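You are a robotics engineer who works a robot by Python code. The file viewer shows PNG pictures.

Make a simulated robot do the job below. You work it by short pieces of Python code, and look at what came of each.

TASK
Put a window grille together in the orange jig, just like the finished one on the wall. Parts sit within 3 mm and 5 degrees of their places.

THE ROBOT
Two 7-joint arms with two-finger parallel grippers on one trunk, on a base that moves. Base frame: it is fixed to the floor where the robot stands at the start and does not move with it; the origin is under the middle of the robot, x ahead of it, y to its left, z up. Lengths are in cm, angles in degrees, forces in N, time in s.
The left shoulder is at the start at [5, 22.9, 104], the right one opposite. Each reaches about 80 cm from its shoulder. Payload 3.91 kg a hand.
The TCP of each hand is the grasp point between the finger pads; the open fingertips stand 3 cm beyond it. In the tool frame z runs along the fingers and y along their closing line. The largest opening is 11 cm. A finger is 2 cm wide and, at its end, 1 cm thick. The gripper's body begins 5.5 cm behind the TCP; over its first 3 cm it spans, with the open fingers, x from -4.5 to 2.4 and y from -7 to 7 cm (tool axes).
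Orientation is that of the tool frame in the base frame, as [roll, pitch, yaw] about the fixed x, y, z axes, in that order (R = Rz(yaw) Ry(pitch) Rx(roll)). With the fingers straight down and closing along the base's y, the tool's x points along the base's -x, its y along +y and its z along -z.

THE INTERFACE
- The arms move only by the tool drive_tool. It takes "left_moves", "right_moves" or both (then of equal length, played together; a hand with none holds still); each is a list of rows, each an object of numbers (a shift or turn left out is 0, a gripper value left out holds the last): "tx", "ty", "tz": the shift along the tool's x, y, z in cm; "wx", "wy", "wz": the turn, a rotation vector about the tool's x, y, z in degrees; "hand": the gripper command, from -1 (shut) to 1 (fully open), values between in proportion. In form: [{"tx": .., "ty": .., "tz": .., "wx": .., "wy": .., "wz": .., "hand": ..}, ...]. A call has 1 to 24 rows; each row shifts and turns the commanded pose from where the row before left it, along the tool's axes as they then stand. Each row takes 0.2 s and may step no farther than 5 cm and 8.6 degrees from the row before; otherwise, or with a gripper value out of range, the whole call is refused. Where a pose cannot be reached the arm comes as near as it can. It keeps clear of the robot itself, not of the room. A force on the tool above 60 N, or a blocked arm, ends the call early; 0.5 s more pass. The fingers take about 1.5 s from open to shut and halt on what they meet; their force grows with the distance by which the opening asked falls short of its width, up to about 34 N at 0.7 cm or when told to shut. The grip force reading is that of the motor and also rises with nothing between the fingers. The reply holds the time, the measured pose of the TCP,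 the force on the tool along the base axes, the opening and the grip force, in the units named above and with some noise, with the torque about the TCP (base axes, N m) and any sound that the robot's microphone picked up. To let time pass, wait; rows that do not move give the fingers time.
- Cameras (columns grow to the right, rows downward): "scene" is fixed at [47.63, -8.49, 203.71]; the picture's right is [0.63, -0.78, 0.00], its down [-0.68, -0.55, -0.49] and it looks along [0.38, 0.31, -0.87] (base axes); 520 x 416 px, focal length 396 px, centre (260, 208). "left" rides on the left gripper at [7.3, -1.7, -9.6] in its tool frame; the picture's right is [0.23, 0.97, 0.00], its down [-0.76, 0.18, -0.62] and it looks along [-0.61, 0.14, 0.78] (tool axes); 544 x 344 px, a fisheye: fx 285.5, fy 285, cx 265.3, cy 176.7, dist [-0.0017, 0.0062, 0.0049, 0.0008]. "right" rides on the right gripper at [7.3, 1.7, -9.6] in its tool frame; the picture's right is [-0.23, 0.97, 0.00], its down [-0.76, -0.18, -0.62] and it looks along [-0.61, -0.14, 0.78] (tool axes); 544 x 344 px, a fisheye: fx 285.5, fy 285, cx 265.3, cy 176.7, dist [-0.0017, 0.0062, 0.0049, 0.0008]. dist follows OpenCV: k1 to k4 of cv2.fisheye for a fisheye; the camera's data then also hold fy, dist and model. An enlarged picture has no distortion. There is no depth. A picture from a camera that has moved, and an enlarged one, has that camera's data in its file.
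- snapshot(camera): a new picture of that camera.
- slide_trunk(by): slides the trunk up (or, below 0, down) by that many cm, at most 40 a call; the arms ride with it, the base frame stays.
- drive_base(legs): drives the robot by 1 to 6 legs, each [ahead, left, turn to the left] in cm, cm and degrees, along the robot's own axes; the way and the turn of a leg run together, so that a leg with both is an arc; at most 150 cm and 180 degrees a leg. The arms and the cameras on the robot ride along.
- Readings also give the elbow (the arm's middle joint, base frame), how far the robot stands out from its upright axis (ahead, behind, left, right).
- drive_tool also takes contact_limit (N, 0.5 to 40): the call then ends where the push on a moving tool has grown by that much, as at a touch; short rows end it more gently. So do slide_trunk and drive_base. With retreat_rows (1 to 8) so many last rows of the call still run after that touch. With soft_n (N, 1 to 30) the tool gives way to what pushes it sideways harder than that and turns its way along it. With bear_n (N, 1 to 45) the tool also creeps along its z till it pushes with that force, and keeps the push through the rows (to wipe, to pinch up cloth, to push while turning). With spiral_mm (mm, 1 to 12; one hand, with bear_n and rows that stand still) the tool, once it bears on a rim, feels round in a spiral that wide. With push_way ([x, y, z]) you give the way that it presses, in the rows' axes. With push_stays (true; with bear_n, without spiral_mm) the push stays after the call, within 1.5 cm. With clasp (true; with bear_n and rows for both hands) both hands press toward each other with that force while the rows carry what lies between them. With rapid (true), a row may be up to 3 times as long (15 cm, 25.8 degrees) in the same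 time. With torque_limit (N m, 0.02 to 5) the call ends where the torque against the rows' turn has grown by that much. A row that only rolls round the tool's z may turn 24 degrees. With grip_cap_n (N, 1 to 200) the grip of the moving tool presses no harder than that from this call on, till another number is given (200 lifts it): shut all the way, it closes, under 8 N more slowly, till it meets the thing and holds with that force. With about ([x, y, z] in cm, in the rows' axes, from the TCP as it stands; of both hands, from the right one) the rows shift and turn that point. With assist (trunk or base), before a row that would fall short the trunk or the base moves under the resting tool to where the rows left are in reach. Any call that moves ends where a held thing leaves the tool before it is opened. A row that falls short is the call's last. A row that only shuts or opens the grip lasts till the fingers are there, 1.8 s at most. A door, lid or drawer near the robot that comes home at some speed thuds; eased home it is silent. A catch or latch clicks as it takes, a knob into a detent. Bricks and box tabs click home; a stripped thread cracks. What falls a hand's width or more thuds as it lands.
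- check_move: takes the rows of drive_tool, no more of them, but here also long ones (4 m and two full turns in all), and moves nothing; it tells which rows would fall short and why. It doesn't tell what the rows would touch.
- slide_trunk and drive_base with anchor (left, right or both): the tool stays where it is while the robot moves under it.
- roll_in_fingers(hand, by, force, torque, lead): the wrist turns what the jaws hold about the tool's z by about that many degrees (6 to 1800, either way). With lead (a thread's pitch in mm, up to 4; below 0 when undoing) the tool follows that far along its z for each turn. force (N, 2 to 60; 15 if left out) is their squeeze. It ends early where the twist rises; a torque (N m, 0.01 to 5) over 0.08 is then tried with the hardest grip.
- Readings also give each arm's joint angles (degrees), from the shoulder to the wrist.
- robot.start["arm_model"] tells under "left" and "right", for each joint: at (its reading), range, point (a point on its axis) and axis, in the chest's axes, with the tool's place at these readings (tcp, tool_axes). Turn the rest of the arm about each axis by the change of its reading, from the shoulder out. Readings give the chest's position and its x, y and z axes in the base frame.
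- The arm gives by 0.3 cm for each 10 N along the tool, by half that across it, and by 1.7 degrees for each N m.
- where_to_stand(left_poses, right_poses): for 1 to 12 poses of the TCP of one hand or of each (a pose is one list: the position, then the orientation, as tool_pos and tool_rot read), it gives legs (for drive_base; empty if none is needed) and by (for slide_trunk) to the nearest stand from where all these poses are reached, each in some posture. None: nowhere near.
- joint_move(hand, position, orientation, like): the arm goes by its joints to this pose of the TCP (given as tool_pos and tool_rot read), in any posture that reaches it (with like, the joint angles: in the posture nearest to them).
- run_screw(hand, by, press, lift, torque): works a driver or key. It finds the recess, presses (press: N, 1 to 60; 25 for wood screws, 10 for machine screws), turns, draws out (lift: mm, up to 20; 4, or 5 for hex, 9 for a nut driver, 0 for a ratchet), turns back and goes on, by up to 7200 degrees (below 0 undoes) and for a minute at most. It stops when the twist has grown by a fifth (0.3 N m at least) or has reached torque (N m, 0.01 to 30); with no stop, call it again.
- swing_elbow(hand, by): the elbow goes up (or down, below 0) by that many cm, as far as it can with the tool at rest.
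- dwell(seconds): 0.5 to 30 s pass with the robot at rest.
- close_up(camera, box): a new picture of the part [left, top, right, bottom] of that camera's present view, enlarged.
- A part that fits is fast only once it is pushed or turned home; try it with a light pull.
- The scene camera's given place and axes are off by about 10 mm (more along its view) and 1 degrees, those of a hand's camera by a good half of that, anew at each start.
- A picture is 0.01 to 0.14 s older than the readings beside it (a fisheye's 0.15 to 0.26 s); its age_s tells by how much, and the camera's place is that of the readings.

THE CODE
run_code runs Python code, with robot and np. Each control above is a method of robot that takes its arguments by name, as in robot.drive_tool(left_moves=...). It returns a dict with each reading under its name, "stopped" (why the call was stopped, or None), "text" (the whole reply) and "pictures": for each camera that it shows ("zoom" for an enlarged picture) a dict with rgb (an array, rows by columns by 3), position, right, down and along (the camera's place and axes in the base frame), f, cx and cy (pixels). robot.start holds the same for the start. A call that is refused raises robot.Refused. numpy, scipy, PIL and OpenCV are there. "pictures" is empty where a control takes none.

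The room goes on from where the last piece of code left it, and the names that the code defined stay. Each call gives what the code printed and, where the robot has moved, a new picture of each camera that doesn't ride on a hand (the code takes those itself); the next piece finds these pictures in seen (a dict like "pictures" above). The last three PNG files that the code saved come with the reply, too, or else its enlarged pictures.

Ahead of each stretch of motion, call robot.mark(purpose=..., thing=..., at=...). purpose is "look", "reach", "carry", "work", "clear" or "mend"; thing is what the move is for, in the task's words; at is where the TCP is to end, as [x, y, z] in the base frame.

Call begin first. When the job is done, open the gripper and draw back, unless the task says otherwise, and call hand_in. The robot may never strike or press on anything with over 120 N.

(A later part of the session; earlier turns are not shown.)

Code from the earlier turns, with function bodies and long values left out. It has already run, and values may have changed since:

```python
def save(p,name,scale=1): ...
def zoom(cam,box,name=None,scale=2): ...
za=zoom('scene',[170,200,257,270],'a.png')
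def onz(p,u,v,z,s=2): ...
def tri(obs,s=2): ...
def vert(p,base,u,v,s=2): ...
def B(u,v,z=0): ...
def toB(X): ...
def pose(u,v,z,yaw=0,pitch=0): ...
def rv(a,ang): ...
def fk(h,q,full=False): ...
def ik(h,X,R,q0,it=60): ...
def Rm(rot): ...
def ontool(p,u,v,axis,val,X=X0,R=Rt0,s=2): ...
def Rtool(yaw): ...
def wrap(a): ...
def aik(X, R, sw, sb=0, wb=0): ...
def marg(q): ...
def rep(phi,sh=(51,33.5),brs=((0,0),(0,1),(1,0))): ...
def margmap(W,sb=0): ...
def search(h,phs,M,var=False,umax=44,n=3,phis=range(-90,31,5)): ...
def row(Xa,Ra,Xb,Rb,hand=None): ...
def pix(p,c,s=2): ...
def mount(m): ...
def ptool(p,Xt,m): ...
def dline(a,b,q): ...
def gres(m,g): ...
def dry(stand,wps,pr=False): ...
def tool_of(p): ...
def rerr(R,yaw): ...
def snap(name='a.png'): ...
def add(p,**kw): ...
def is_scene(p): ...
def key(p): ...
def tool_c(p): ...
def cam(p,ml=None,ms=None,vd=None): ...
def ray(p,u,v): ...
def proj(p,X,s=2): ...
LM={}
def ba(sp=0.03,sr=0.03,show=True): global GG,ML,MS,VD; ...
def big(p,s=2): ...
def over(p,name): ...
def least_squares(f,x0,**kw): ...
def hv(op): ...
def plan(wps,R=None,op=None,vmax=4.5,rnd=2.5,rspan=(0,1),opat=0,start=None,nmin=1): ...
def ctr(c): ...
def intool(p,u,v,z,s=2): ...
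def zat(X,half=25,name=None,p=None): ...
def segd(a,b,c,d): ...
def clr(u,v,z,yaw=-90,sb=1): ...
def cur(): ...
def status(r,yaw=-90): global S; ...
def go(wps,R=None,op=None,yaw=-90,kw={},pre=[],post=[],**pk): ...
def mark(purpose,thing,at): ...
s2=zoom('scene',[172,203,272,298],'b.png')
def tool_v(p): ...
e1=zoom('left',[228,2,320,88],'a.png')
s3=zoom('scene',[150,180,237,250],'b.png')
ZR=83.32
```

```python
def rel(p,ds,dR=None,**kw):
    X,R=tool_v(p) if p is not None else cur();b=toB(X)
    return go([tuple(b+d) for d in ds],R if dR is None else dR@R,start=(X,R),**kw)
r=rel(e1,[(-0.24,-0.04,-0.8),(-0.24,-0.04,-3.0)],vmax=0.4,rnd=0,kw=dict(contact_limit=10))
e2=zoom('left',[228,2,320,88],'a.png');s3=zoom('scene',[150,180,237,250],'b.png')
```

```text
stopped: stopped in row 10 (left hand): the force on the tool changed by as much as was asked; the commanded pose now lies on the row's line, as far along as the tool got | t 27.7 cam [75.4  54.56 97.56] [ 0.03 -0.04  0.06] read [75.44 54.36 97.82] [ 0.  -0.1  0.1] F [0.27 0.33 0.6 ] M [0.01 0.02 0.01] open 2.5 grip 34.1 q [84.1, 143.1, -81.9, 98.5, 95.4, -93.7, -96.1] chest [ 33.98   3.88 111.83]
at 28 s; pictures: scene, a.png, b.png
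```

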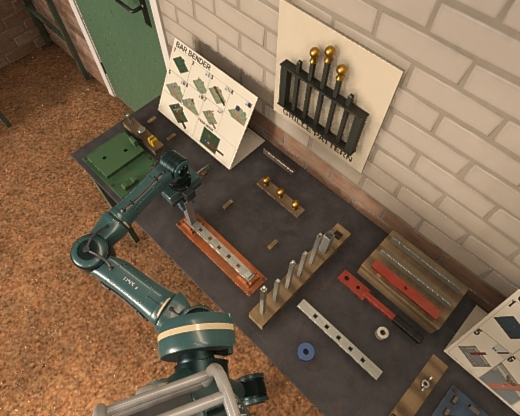

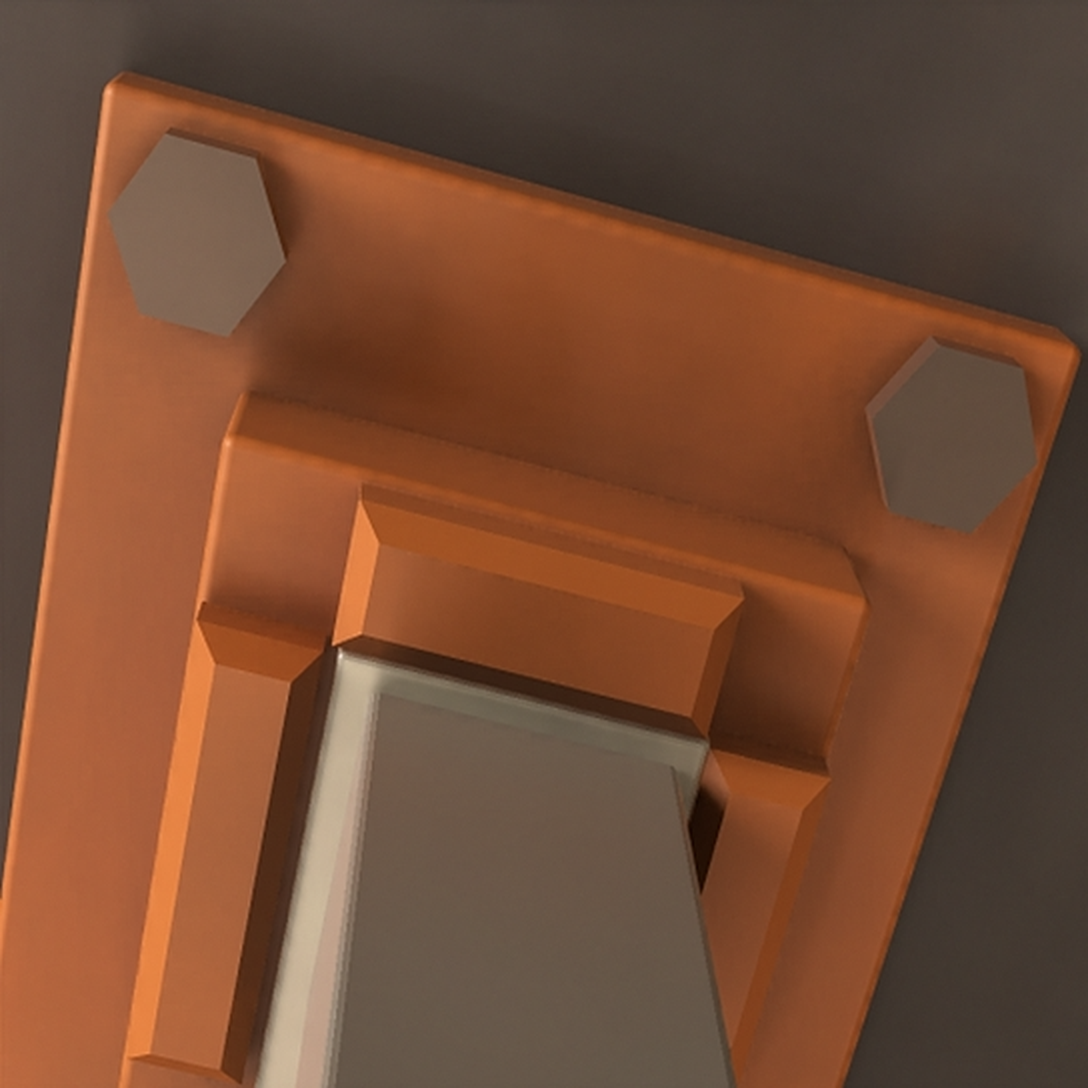

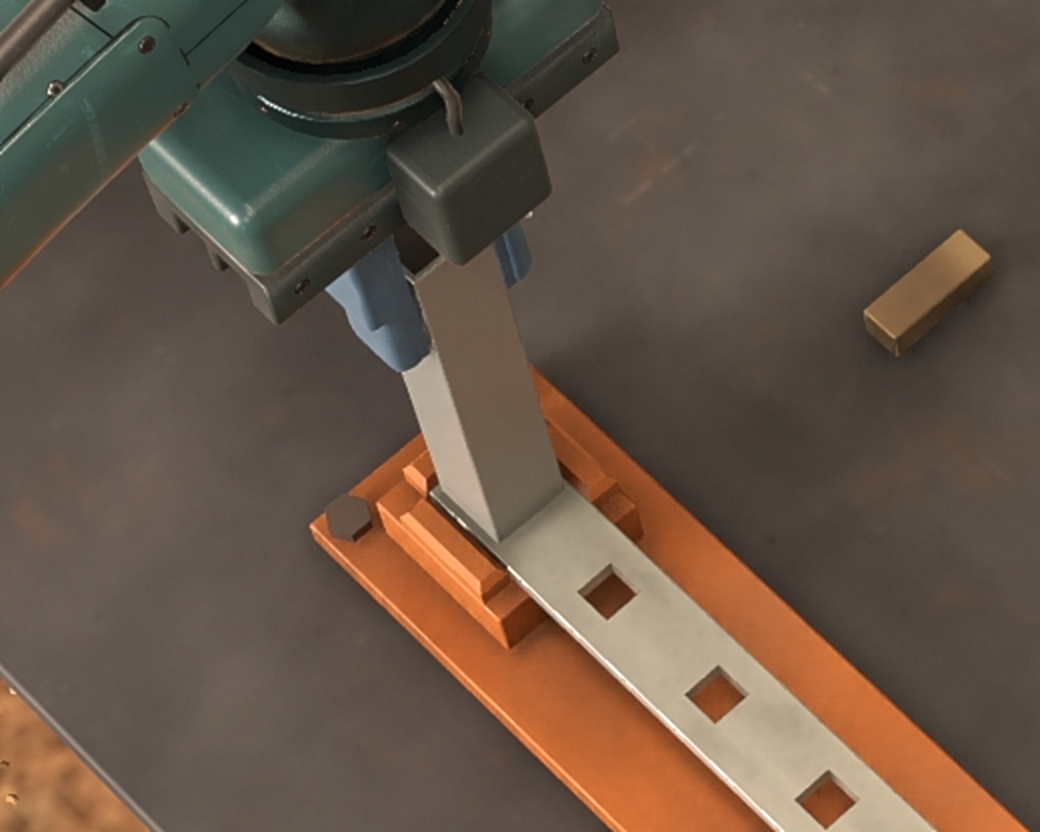

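```python
mark('clear','first post',(75.5,54.55,97.6))
r=robot.drive_tool(left_moves=[{'hand':hv(4.6)}]);status(r)
mark('reach','second post (square tube)',(98.4,16,94.9))
r=go([(75.5,54.55,104),(99,30,104),(98.39,15.98,103),(98.39,15.98,100.8)],Rtool(-180),yaw=-180,rnd=1.5,rspan=(0.08,0.8))
L7=snap()
```

```text
stopped: None | t 28.6 cam [75.53 54.55 97.56] [-0.01  0.   -0.06] read [75.44 54.4  97.62] [ 0.  -0.1  0.1] F [-0.17  0.69  0.8 ] M [ 0.04  0.02 -0.02] open 4.59 grip 0.1 q [84.1, 143.1, -82.1, 98.5, 95.3, -93.6, -96.1] chest [ 33.98   3.88 111.84]
   {'left_mean force': [-0.24, 0.05, 0.85], 'right_mean force': [-0.32, 0.26, 0.09]}
stopped: None | t 32.7 cam [ 98.27  16.11 101.14] [-0.11 -0.09  0.05] read [ 98.39  15.95 101.12] [ 0.  -0.1  0. ] F [ 0.63 -0.34 -0.6 ] M [ 0.   -0.01  0.  ] open 4.59 grip 0.0 q [70.4, 73.0, -49.7, 86.7, 82.7, -110.9, -131.8] chest [ 33.97   3.89 111.87]
at 33 s; pictures: scene, a.png
```

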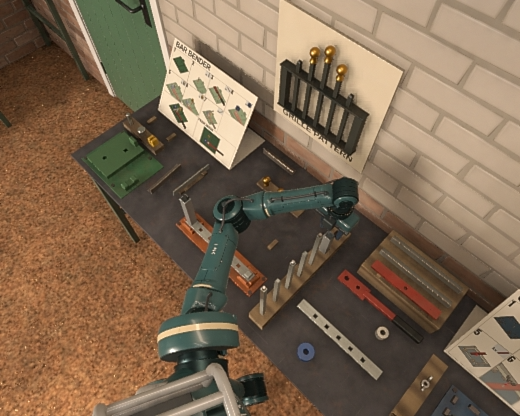

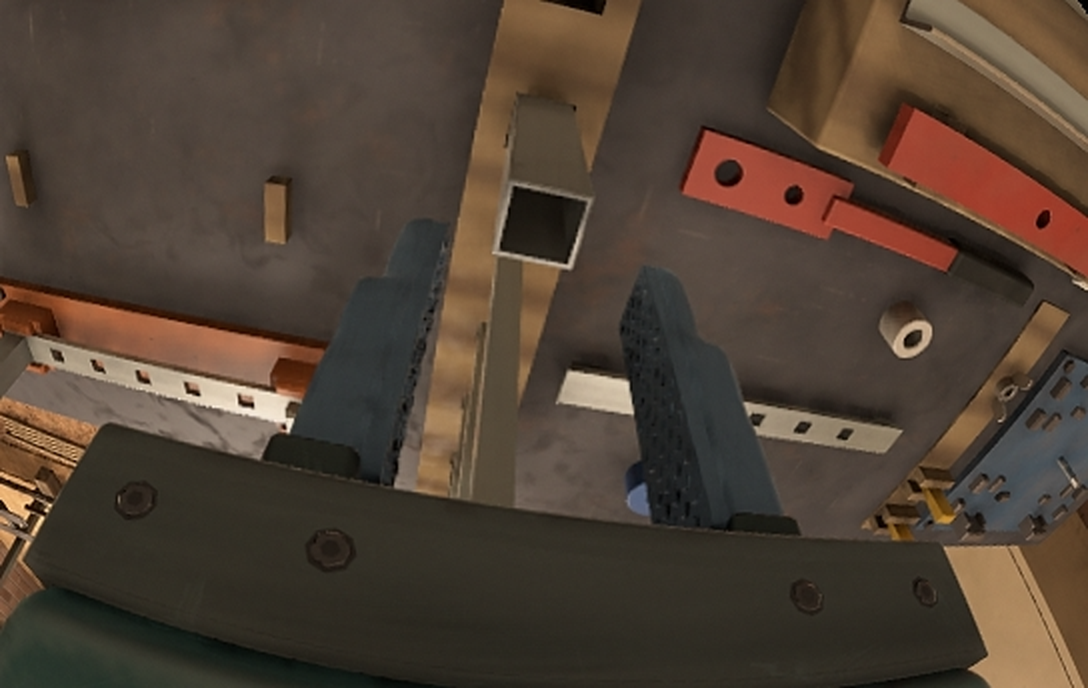

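```python
h1=zoom('left',[220,35,325,145],'a.png');s4=zoom('scene',[290,185,377,265],'b.png')
```

```text
at 33 s; pictures: a.png, b.png
```

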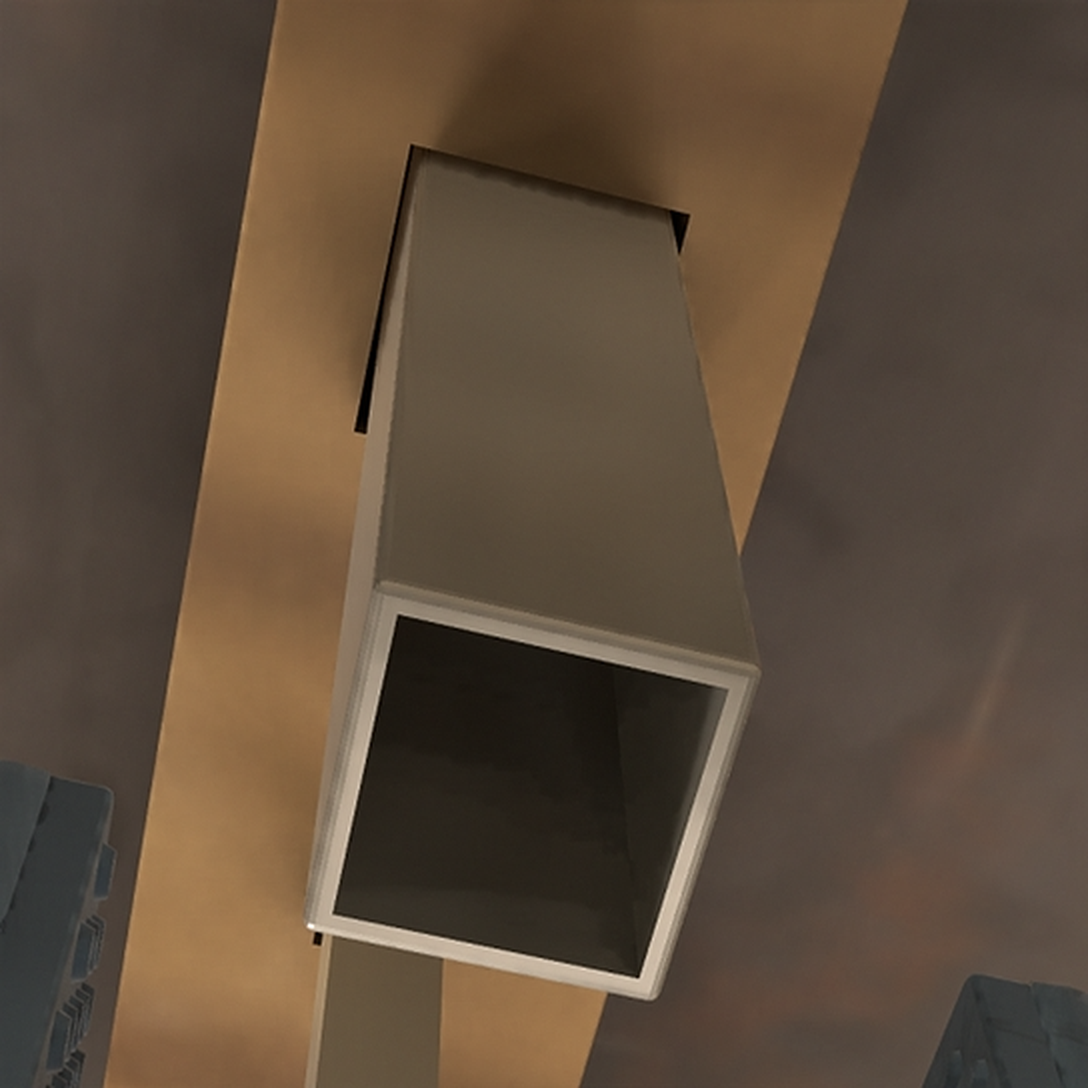

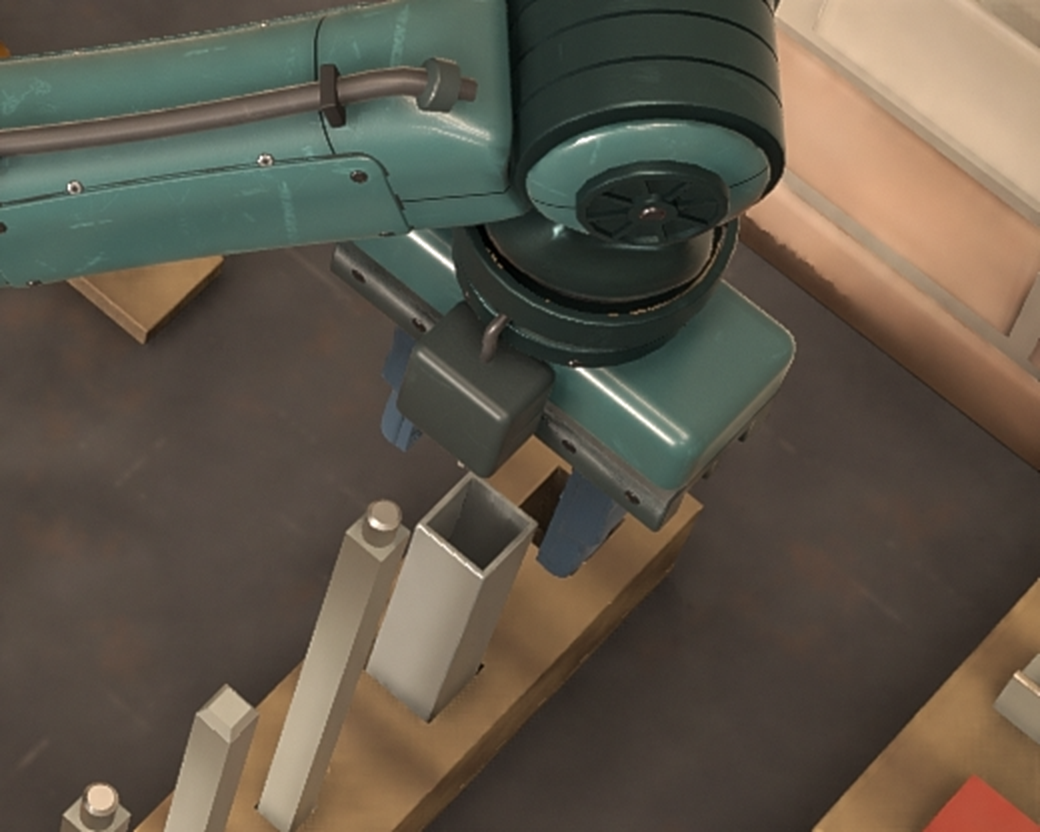

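```python
c=toB(onz(h1,*ctr([(398,615),(729,688),(638,978),(333,914)]),95.26));print(c)
r=go([(c[0],c[1],95.0)],Rtool(-180),yaw=-180,start=tool_v(h1),vmax=2,post=[{'hand':-1}])
assert r['stopped'] is None and 2.3<r['left_opening']<2.6
h2=zoom('left',[200,20,350,230],'b.png');zg2=(toB(cur()[0]));print(zg2)
mark('carry','second post onto the right plug of the bottom rail',(75.5,27.55,98))
r=go([(zg2[0],zg2[1],104),(98,29,104),(80,29.5,104),(75.5,27.55,104),(75.5,27.55,zg2[2]+5.3)],Rtool(-90),rnd=1.5,rspan=(0.38,0.86),vmax=4)
L8=snap()
```

```text
[98.29 16.01 95.26]
stopped: None | t 34.9 cam [98.06 16.08 94.89] [ 0.1  -0.03 -0.07] read [98.2  15.73 94.97] [ 0.1 -0.1  0. ] F [-0.38  0.87 -0.5 ] M [ 0.06 -0.    0.01] open 2.48 grip 34.3 q [62.0, 75.1, -51.7, 89.1, 82.7, -100.8, -131.1] chest [ 33.97   3.89 111.86]
[98.15 15.96 94.88]
Traceback (most recent call last):
  File "code46", line 7, in <module>
    r=go([(zg2[0],zg2[1],104),(98,29,104),(80,29.5,104),(75.5,27.55,104),(75.5,27.55,zg2[2]+5.3)],Rtool(-90),rnd=1.5,rspan=(0.38,0.86),vmax=4)
  File "code36", line 13, in go
    rows=pre+plan(wps,R,op,**pk)+post;assert len(rows)<=24,len(rows)
                                             ^^^^^^^^^^^^^
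AssertionError: 25
at 35 s; pictures: scene, b.png
```

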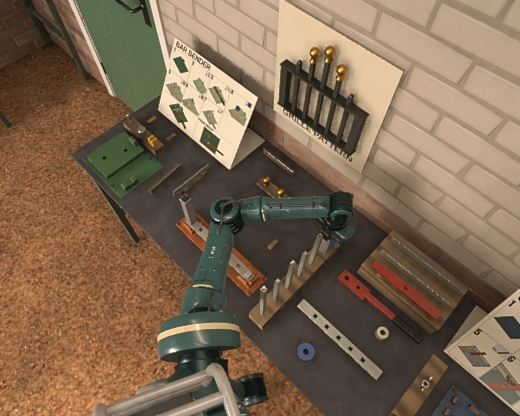

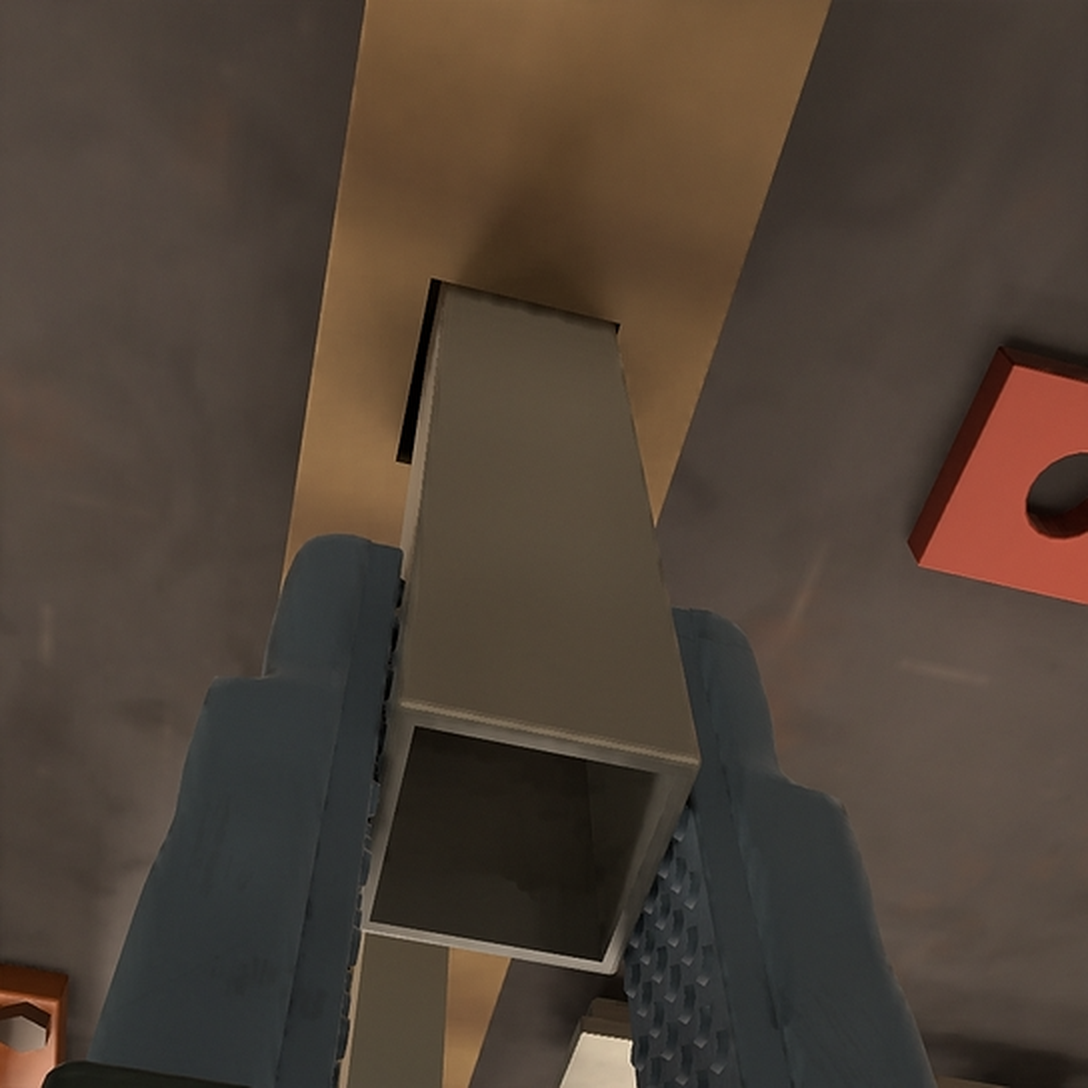

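```python
print(intool(h2,*ctr([(414,726),(659,772),(602,962),(370,921)]),-0.38))
r=go([(zg2[0],zg2[1],104),(98,28,104),(80,28.5,104),(75.38,27.55,104),(75.38,27.55,zg2[2]+5.3)],Rtool(-180),yaw=-180,rnd=1.5,rspan=(0.3,0.86),vmax=4)
L8=snap();h3=zoom('left',[228,2,320,88],'b.png');s3=zoom('scene',[205,240,292,310],'c.png')
```

```text
[ 0.18 -0.03 -0.38]
stopped: None | t 38.2 cam [ 75.33  27.51 100.05] [-0.08 -0.01 -0.07] read [ 75.38  27.45 100.  ] [ 0. -0.  0.] F [ 0.13 -0.29 -1.9 ] M [ 0.03 -0.02 -0.02] open 2.48 grip 33.6 q [74.8, 127.1, -64.1, 137.2, 106.3, -92.3, -129.6] chest [ 33.99   3.9  111.86]
at 38 s; pictures: scene, a.png, b.png, c.png
```

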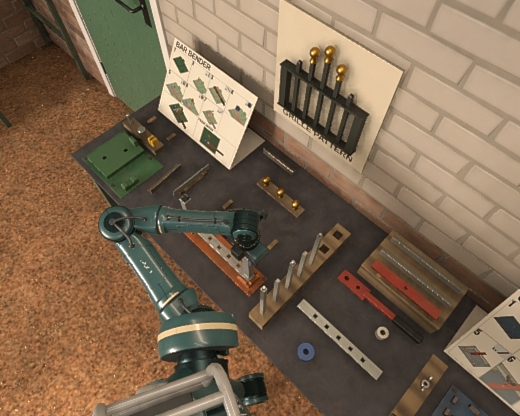

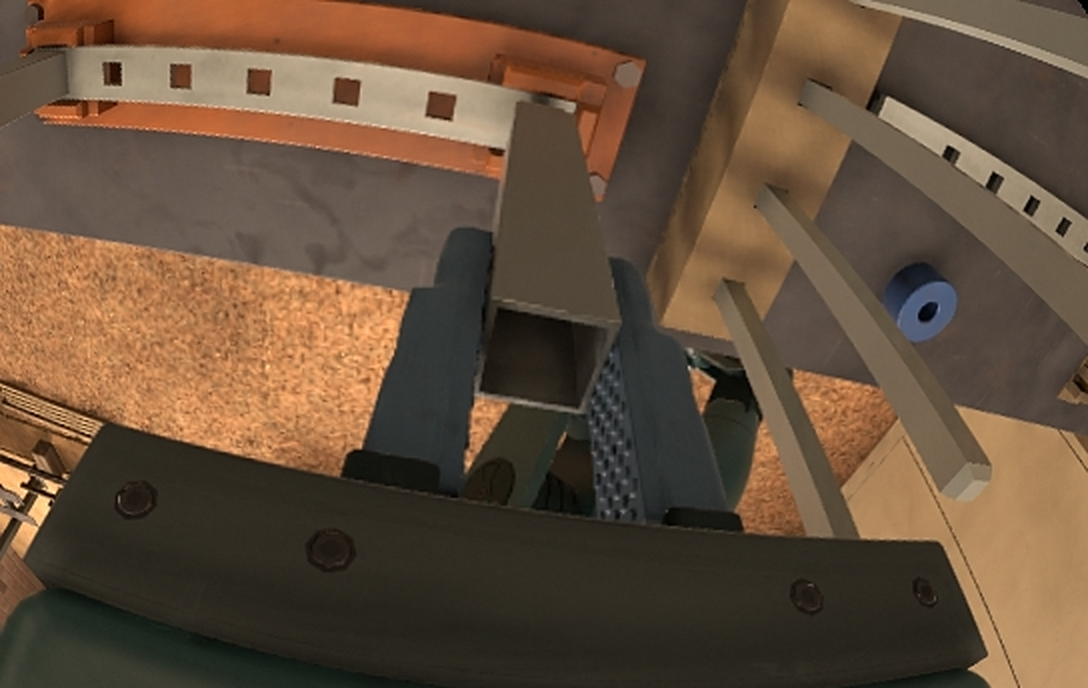

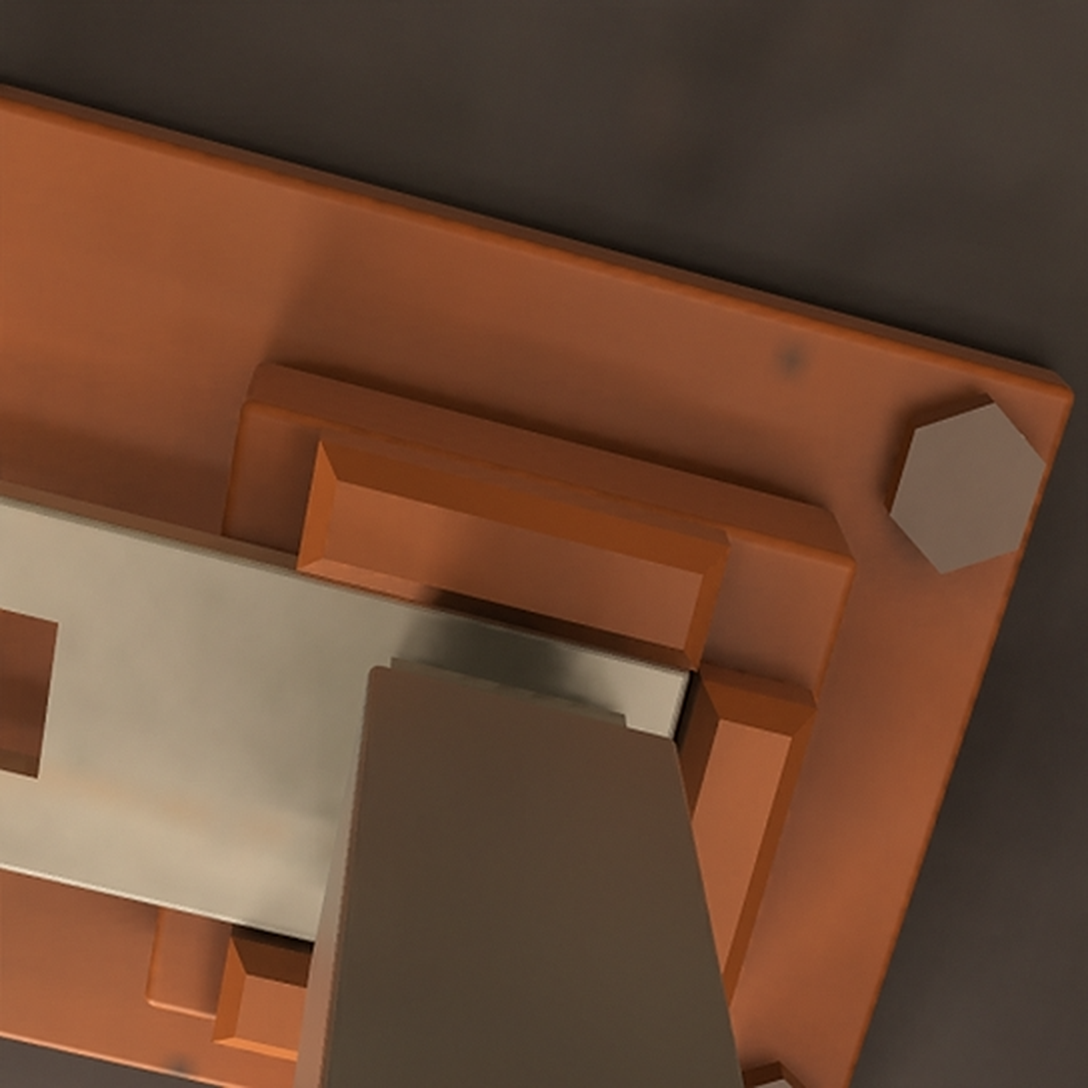

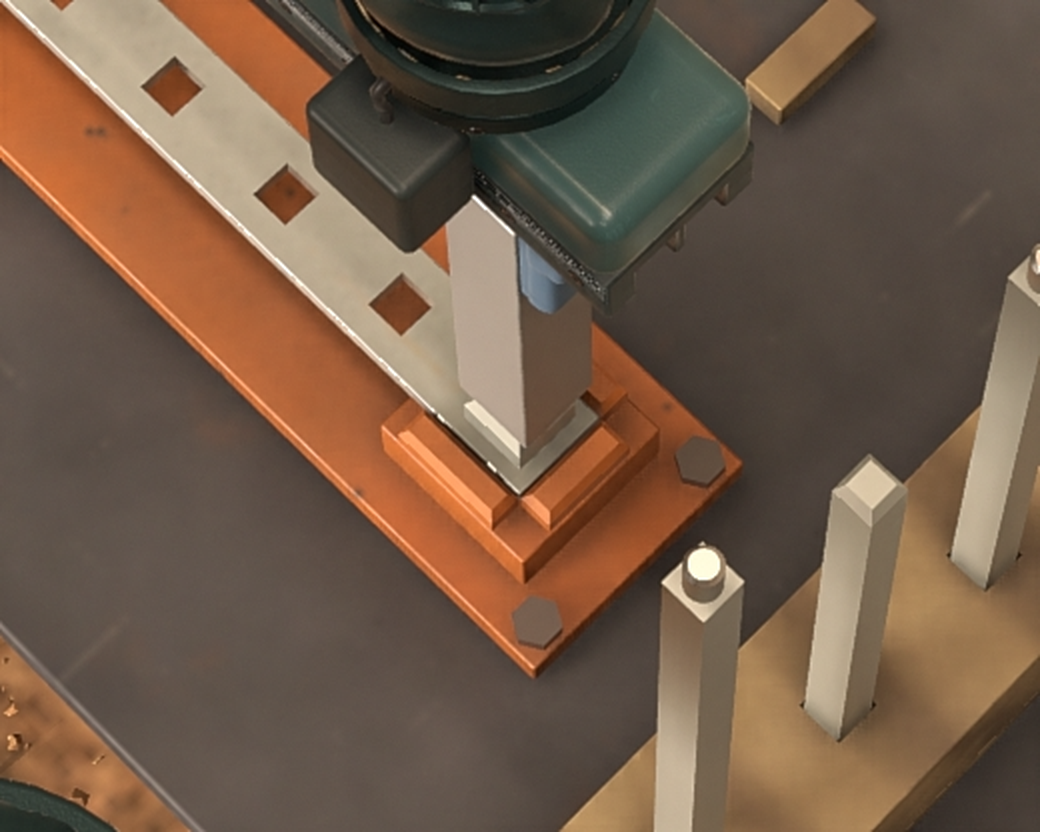

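```python
print('plug',[toB(onz(h3,*q,ZR)) for q in [(392,656),(625,715)]],[toB(onz(s3,*q,ZR)) for q in [(464,417),(519,468),(574,415)]])
for z in (85.3,85.45,85.6): print('post',[toB(onz(h3,*q,z)) for q in [(371,665),(676,741)]],[toB(onz(s3,*q,z)) for q in [(460,385),(527,448),(593,385)]])
print(toB(onz(h3,967,487,81.15)),toB(LM['boltFR']))
h4=zoom('left',[110,10,240,90],'a.png');h5=zoom('left',[20,10,140,70],'b.png');h6=zoom('left',[440,200,510,260],'c.png')
```

```text
plug [array([76.3 , 28.53, 83.32]), array([76.3 , 26.47, 83.32])] [array([74.45, 28.61, 83.32]), array([74.49, 26.57, 83.32]), array([76.53, 26.57, 83.32])]
post [array([76.67, 28.73, 85.3 ]), array([76.66, 26.23, 85.3 ])] [array([74.56, 28.77, 85.3 ]), array([74.57, 26.31, 85.3 ]), array([76.99, 26.29, 85.3 ])]
post [array([76.7 , 28.74, 85.45]), array([76.7 , 26.25, 85.45])] [array([74.52, 28.73, 85.45]), array([74.54, 26.27, 85.45]), array([76.95, 26.25, 85.45])]
post [array([76.74, 28.74, 85.6 ]), array([76.73, 26.27, 85.6 ])] [array([74.49, 28.68, 85.6 ]), array([74.51, 26.23, 85.6 ]), array([76.91, 26.21, 85.6 ])]
[78.32 23.76 81.15] [78.51 23.8  81.13]
at 38 s; pictures: a.png, b.png, c.png
```

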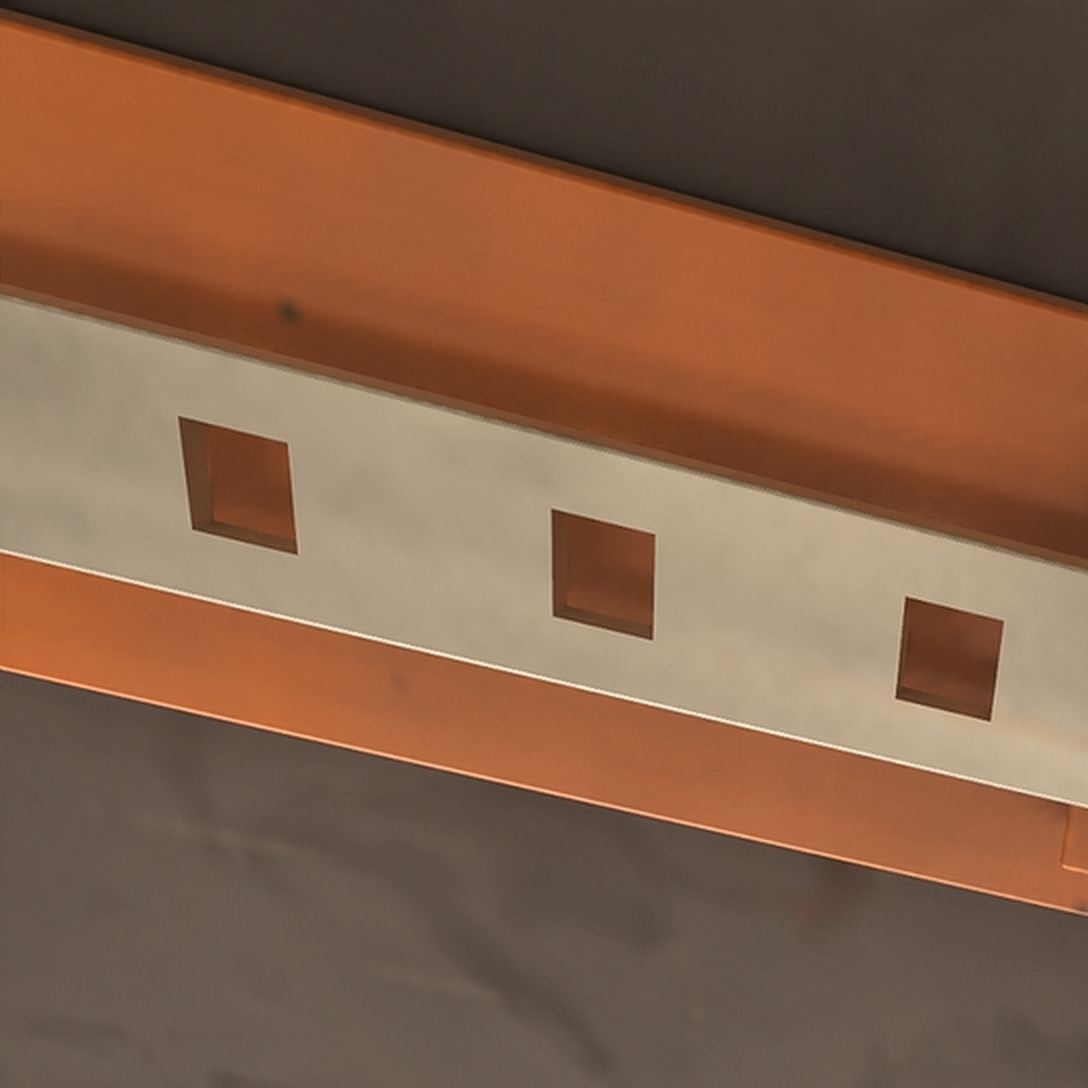

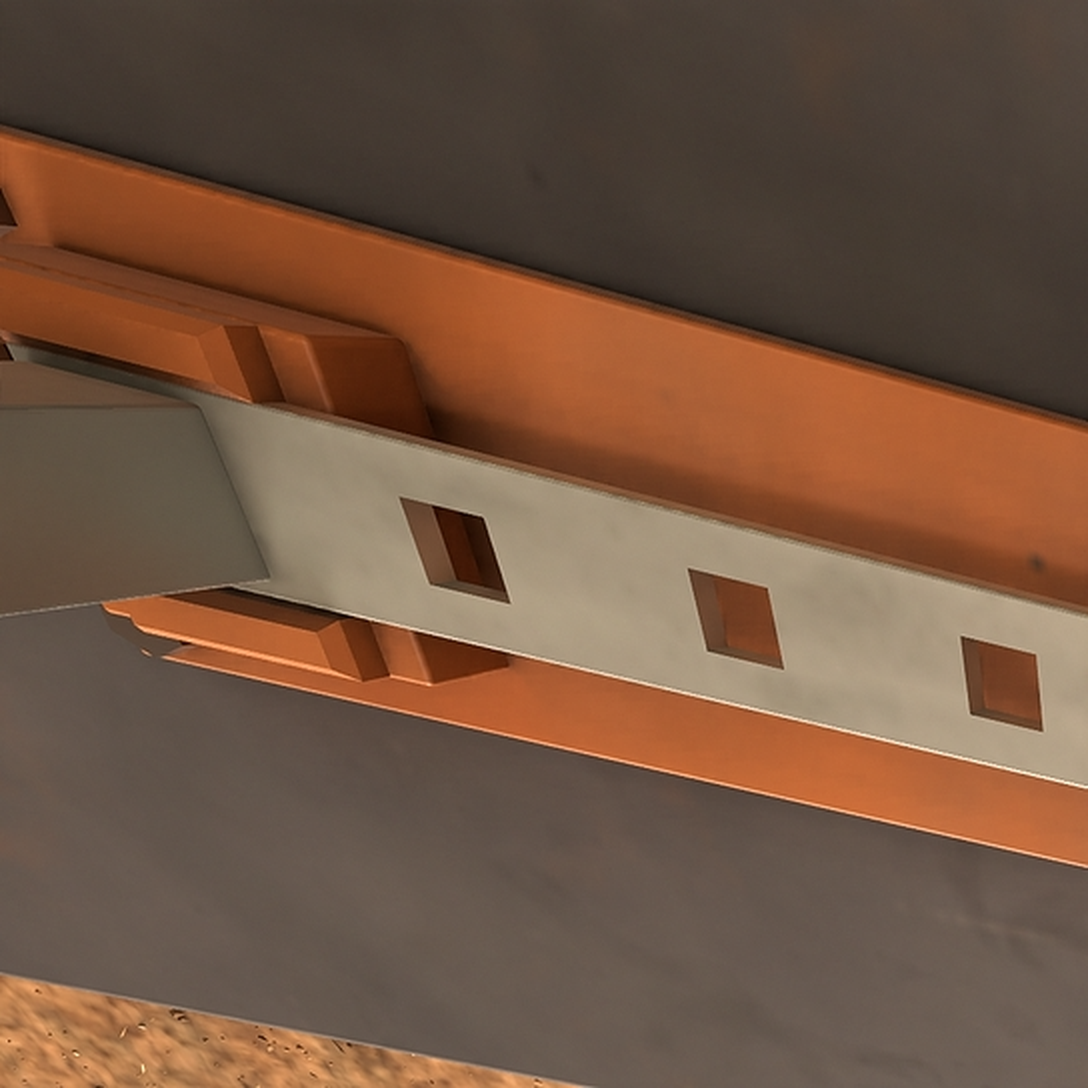

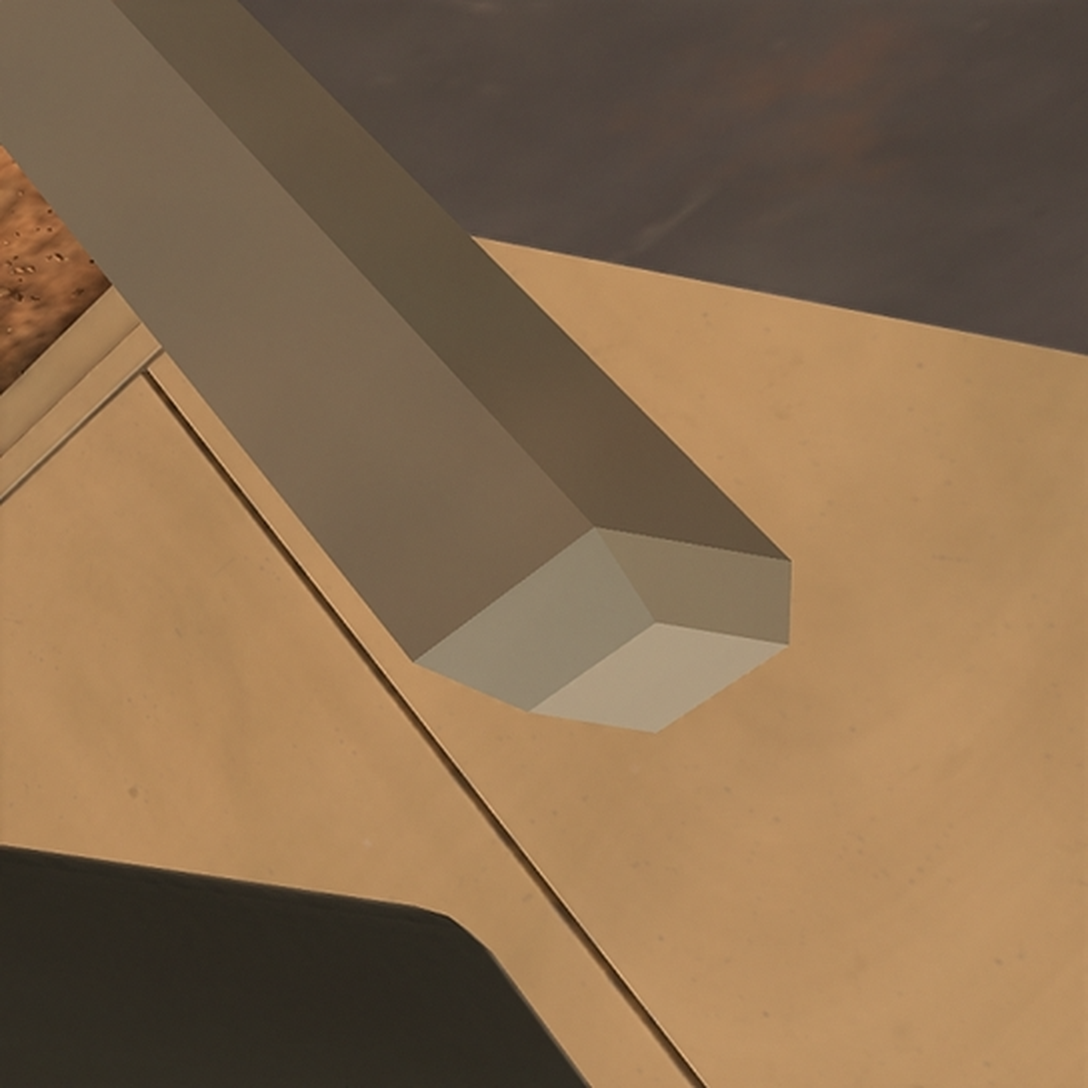

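```python
r=rel(h3,[(-0.2,0.03,-0.6),(-0.2,0.03,-2.7)],vmax=0.4,rnd=0,yaw=-180,kw=dict(contact_limit=10))
e2=zoom('left',[228,2,320,88],'a.png');s5=zoom('scene',[205,240,292,310],'b.png')
add(h4,jH3=ctr([(179,416),(288,442),(298,555),(193,529)]),jH4=ctr([(552,509),(655,534),(653,640),(554,615)]),jH5=ctr([(906,597),(1004,621),(990,721),(896,698)]),spot2=(289,312))
add(h5,jH1=ctr([(400,497),(484,517),(511,604),(430,584)]),jH2=ctr([(688,568),(767,587),(784,670),(708,651)]),kLFR=(308,335),kLNR=(433,686))
add(h3,boltFR=(967,487),kRFL=(244,403),kRFR=(855,562));add(h6,b2=ctr([(654,622),(789,645),(656,733),(529,712)]))
add(s2,jH1=(335,234),jH2=(415,310),jH3=(496,387));add(s3,jH3=(172,86),jH4=(284.5,194),jH5=(400,305))
ba(0.1,0.15,False);print([toB(LM['jH%d'%i]) for i in range(1,6)],toB(LM['b2']))
for sb in (0,1): clr(80.9,-4.7,83.5,sb=sb);clr(80.9,-4.7,95,sb=sb);clr(80.9,-4.7,114,sb=sb)
```

```text
stopped: stopped in row 9 (left hand): the force on the tool changed by as much as was asked; the commanded pose now lies on the row's line, as far along as the tool got | t 40.6 cam [75.23 27.56 97.9 ] [ 0.   -0.16 -0.02] read [75.22 27.45 98.  ] [ 0.1 -0.1  0. ] F [ 0.5   0.05 -0.3 ] M [ 0.05  0.01 -0.01] open 2.48 grip 34.6 q [75.5, 127.4, -69.3, 138.7, 102.5, -89.3, -129.2] chest [ 33.97   3.89 111.87]
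rms px 0.6318506394802634
ML [-0.32  0.02  0.7   0.62 -0.25  0.19] MS [-0.26  0.47 -1.07 -0.56  0.19 -0.23] cost 43.774759545138714
[ 30.97  22.36 121.71] [-0.03 -0.04  0.03  0.01  0.03 -0.02]
[ 71.95  -4.13 129.72] [-0.06  0.    0.03 -0.09 -0.06 -0.06]
[ 79.42  54.61 109.72] [ 0.08  0.02  0.01  0.02 -0.06 -0.02]
[ 85.01  21.31 109.65] [0.21 0.01 0.01 0.06 0.02 0.02]
[ 91.59  40.2  115.49] [-0.09 -0.03 -0.1   0.05 -0.01 -0.02]
[92.1  39.98 93.18] [-0.06  0.02 -0.    0.    0.    0.04]
[105.35  13.45 110.02] [-0.05  0.02  0.02  0.    0.06  0.06]
[array([75.48, 50.1 , 83.28]), array([75.48, 45.57, 83.29]), array([75.47, 41.08, 83.26]), array([75.45, 36.57, 83.23]), array([75.44, 32.06, 83.22])] [ 75.43  16.05 102.19]
(80.9, -4.7, 83.5, -90) 50:m3/c9 60:m13/c8 70:m26/c6 80:m40/c3 90:m33/c1 100:m25/c1 110:m17/c1 120:m10/c2 130:m3/c1
(80.9, -4.7, 95, -90) 50:m3/c13 60:m13/c11 70:m26/c10 80:m32/c9 90:m23/c7 100:m15/c5 110:m6/c2
(80.9, -4.7, 114, -90) 50:m7/c16 60:m18/c15 70:m20/c14 80:m14/c12 90:m7/c11 100:m-1/c9
(80.9, -4.7, 83.5, -90) 50:m2/c9
(80.9, -4.7, 95, -90) 50:m5/c13 60:m11/c11 70:m4/c10
(80.9, -4.7, 114, -90) 50:m1/c16 60:m7/c15 70:m11/c14 80:m13/c12 90:m5/c11
at 41 s; pictures: scene, a.png, b.png
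```

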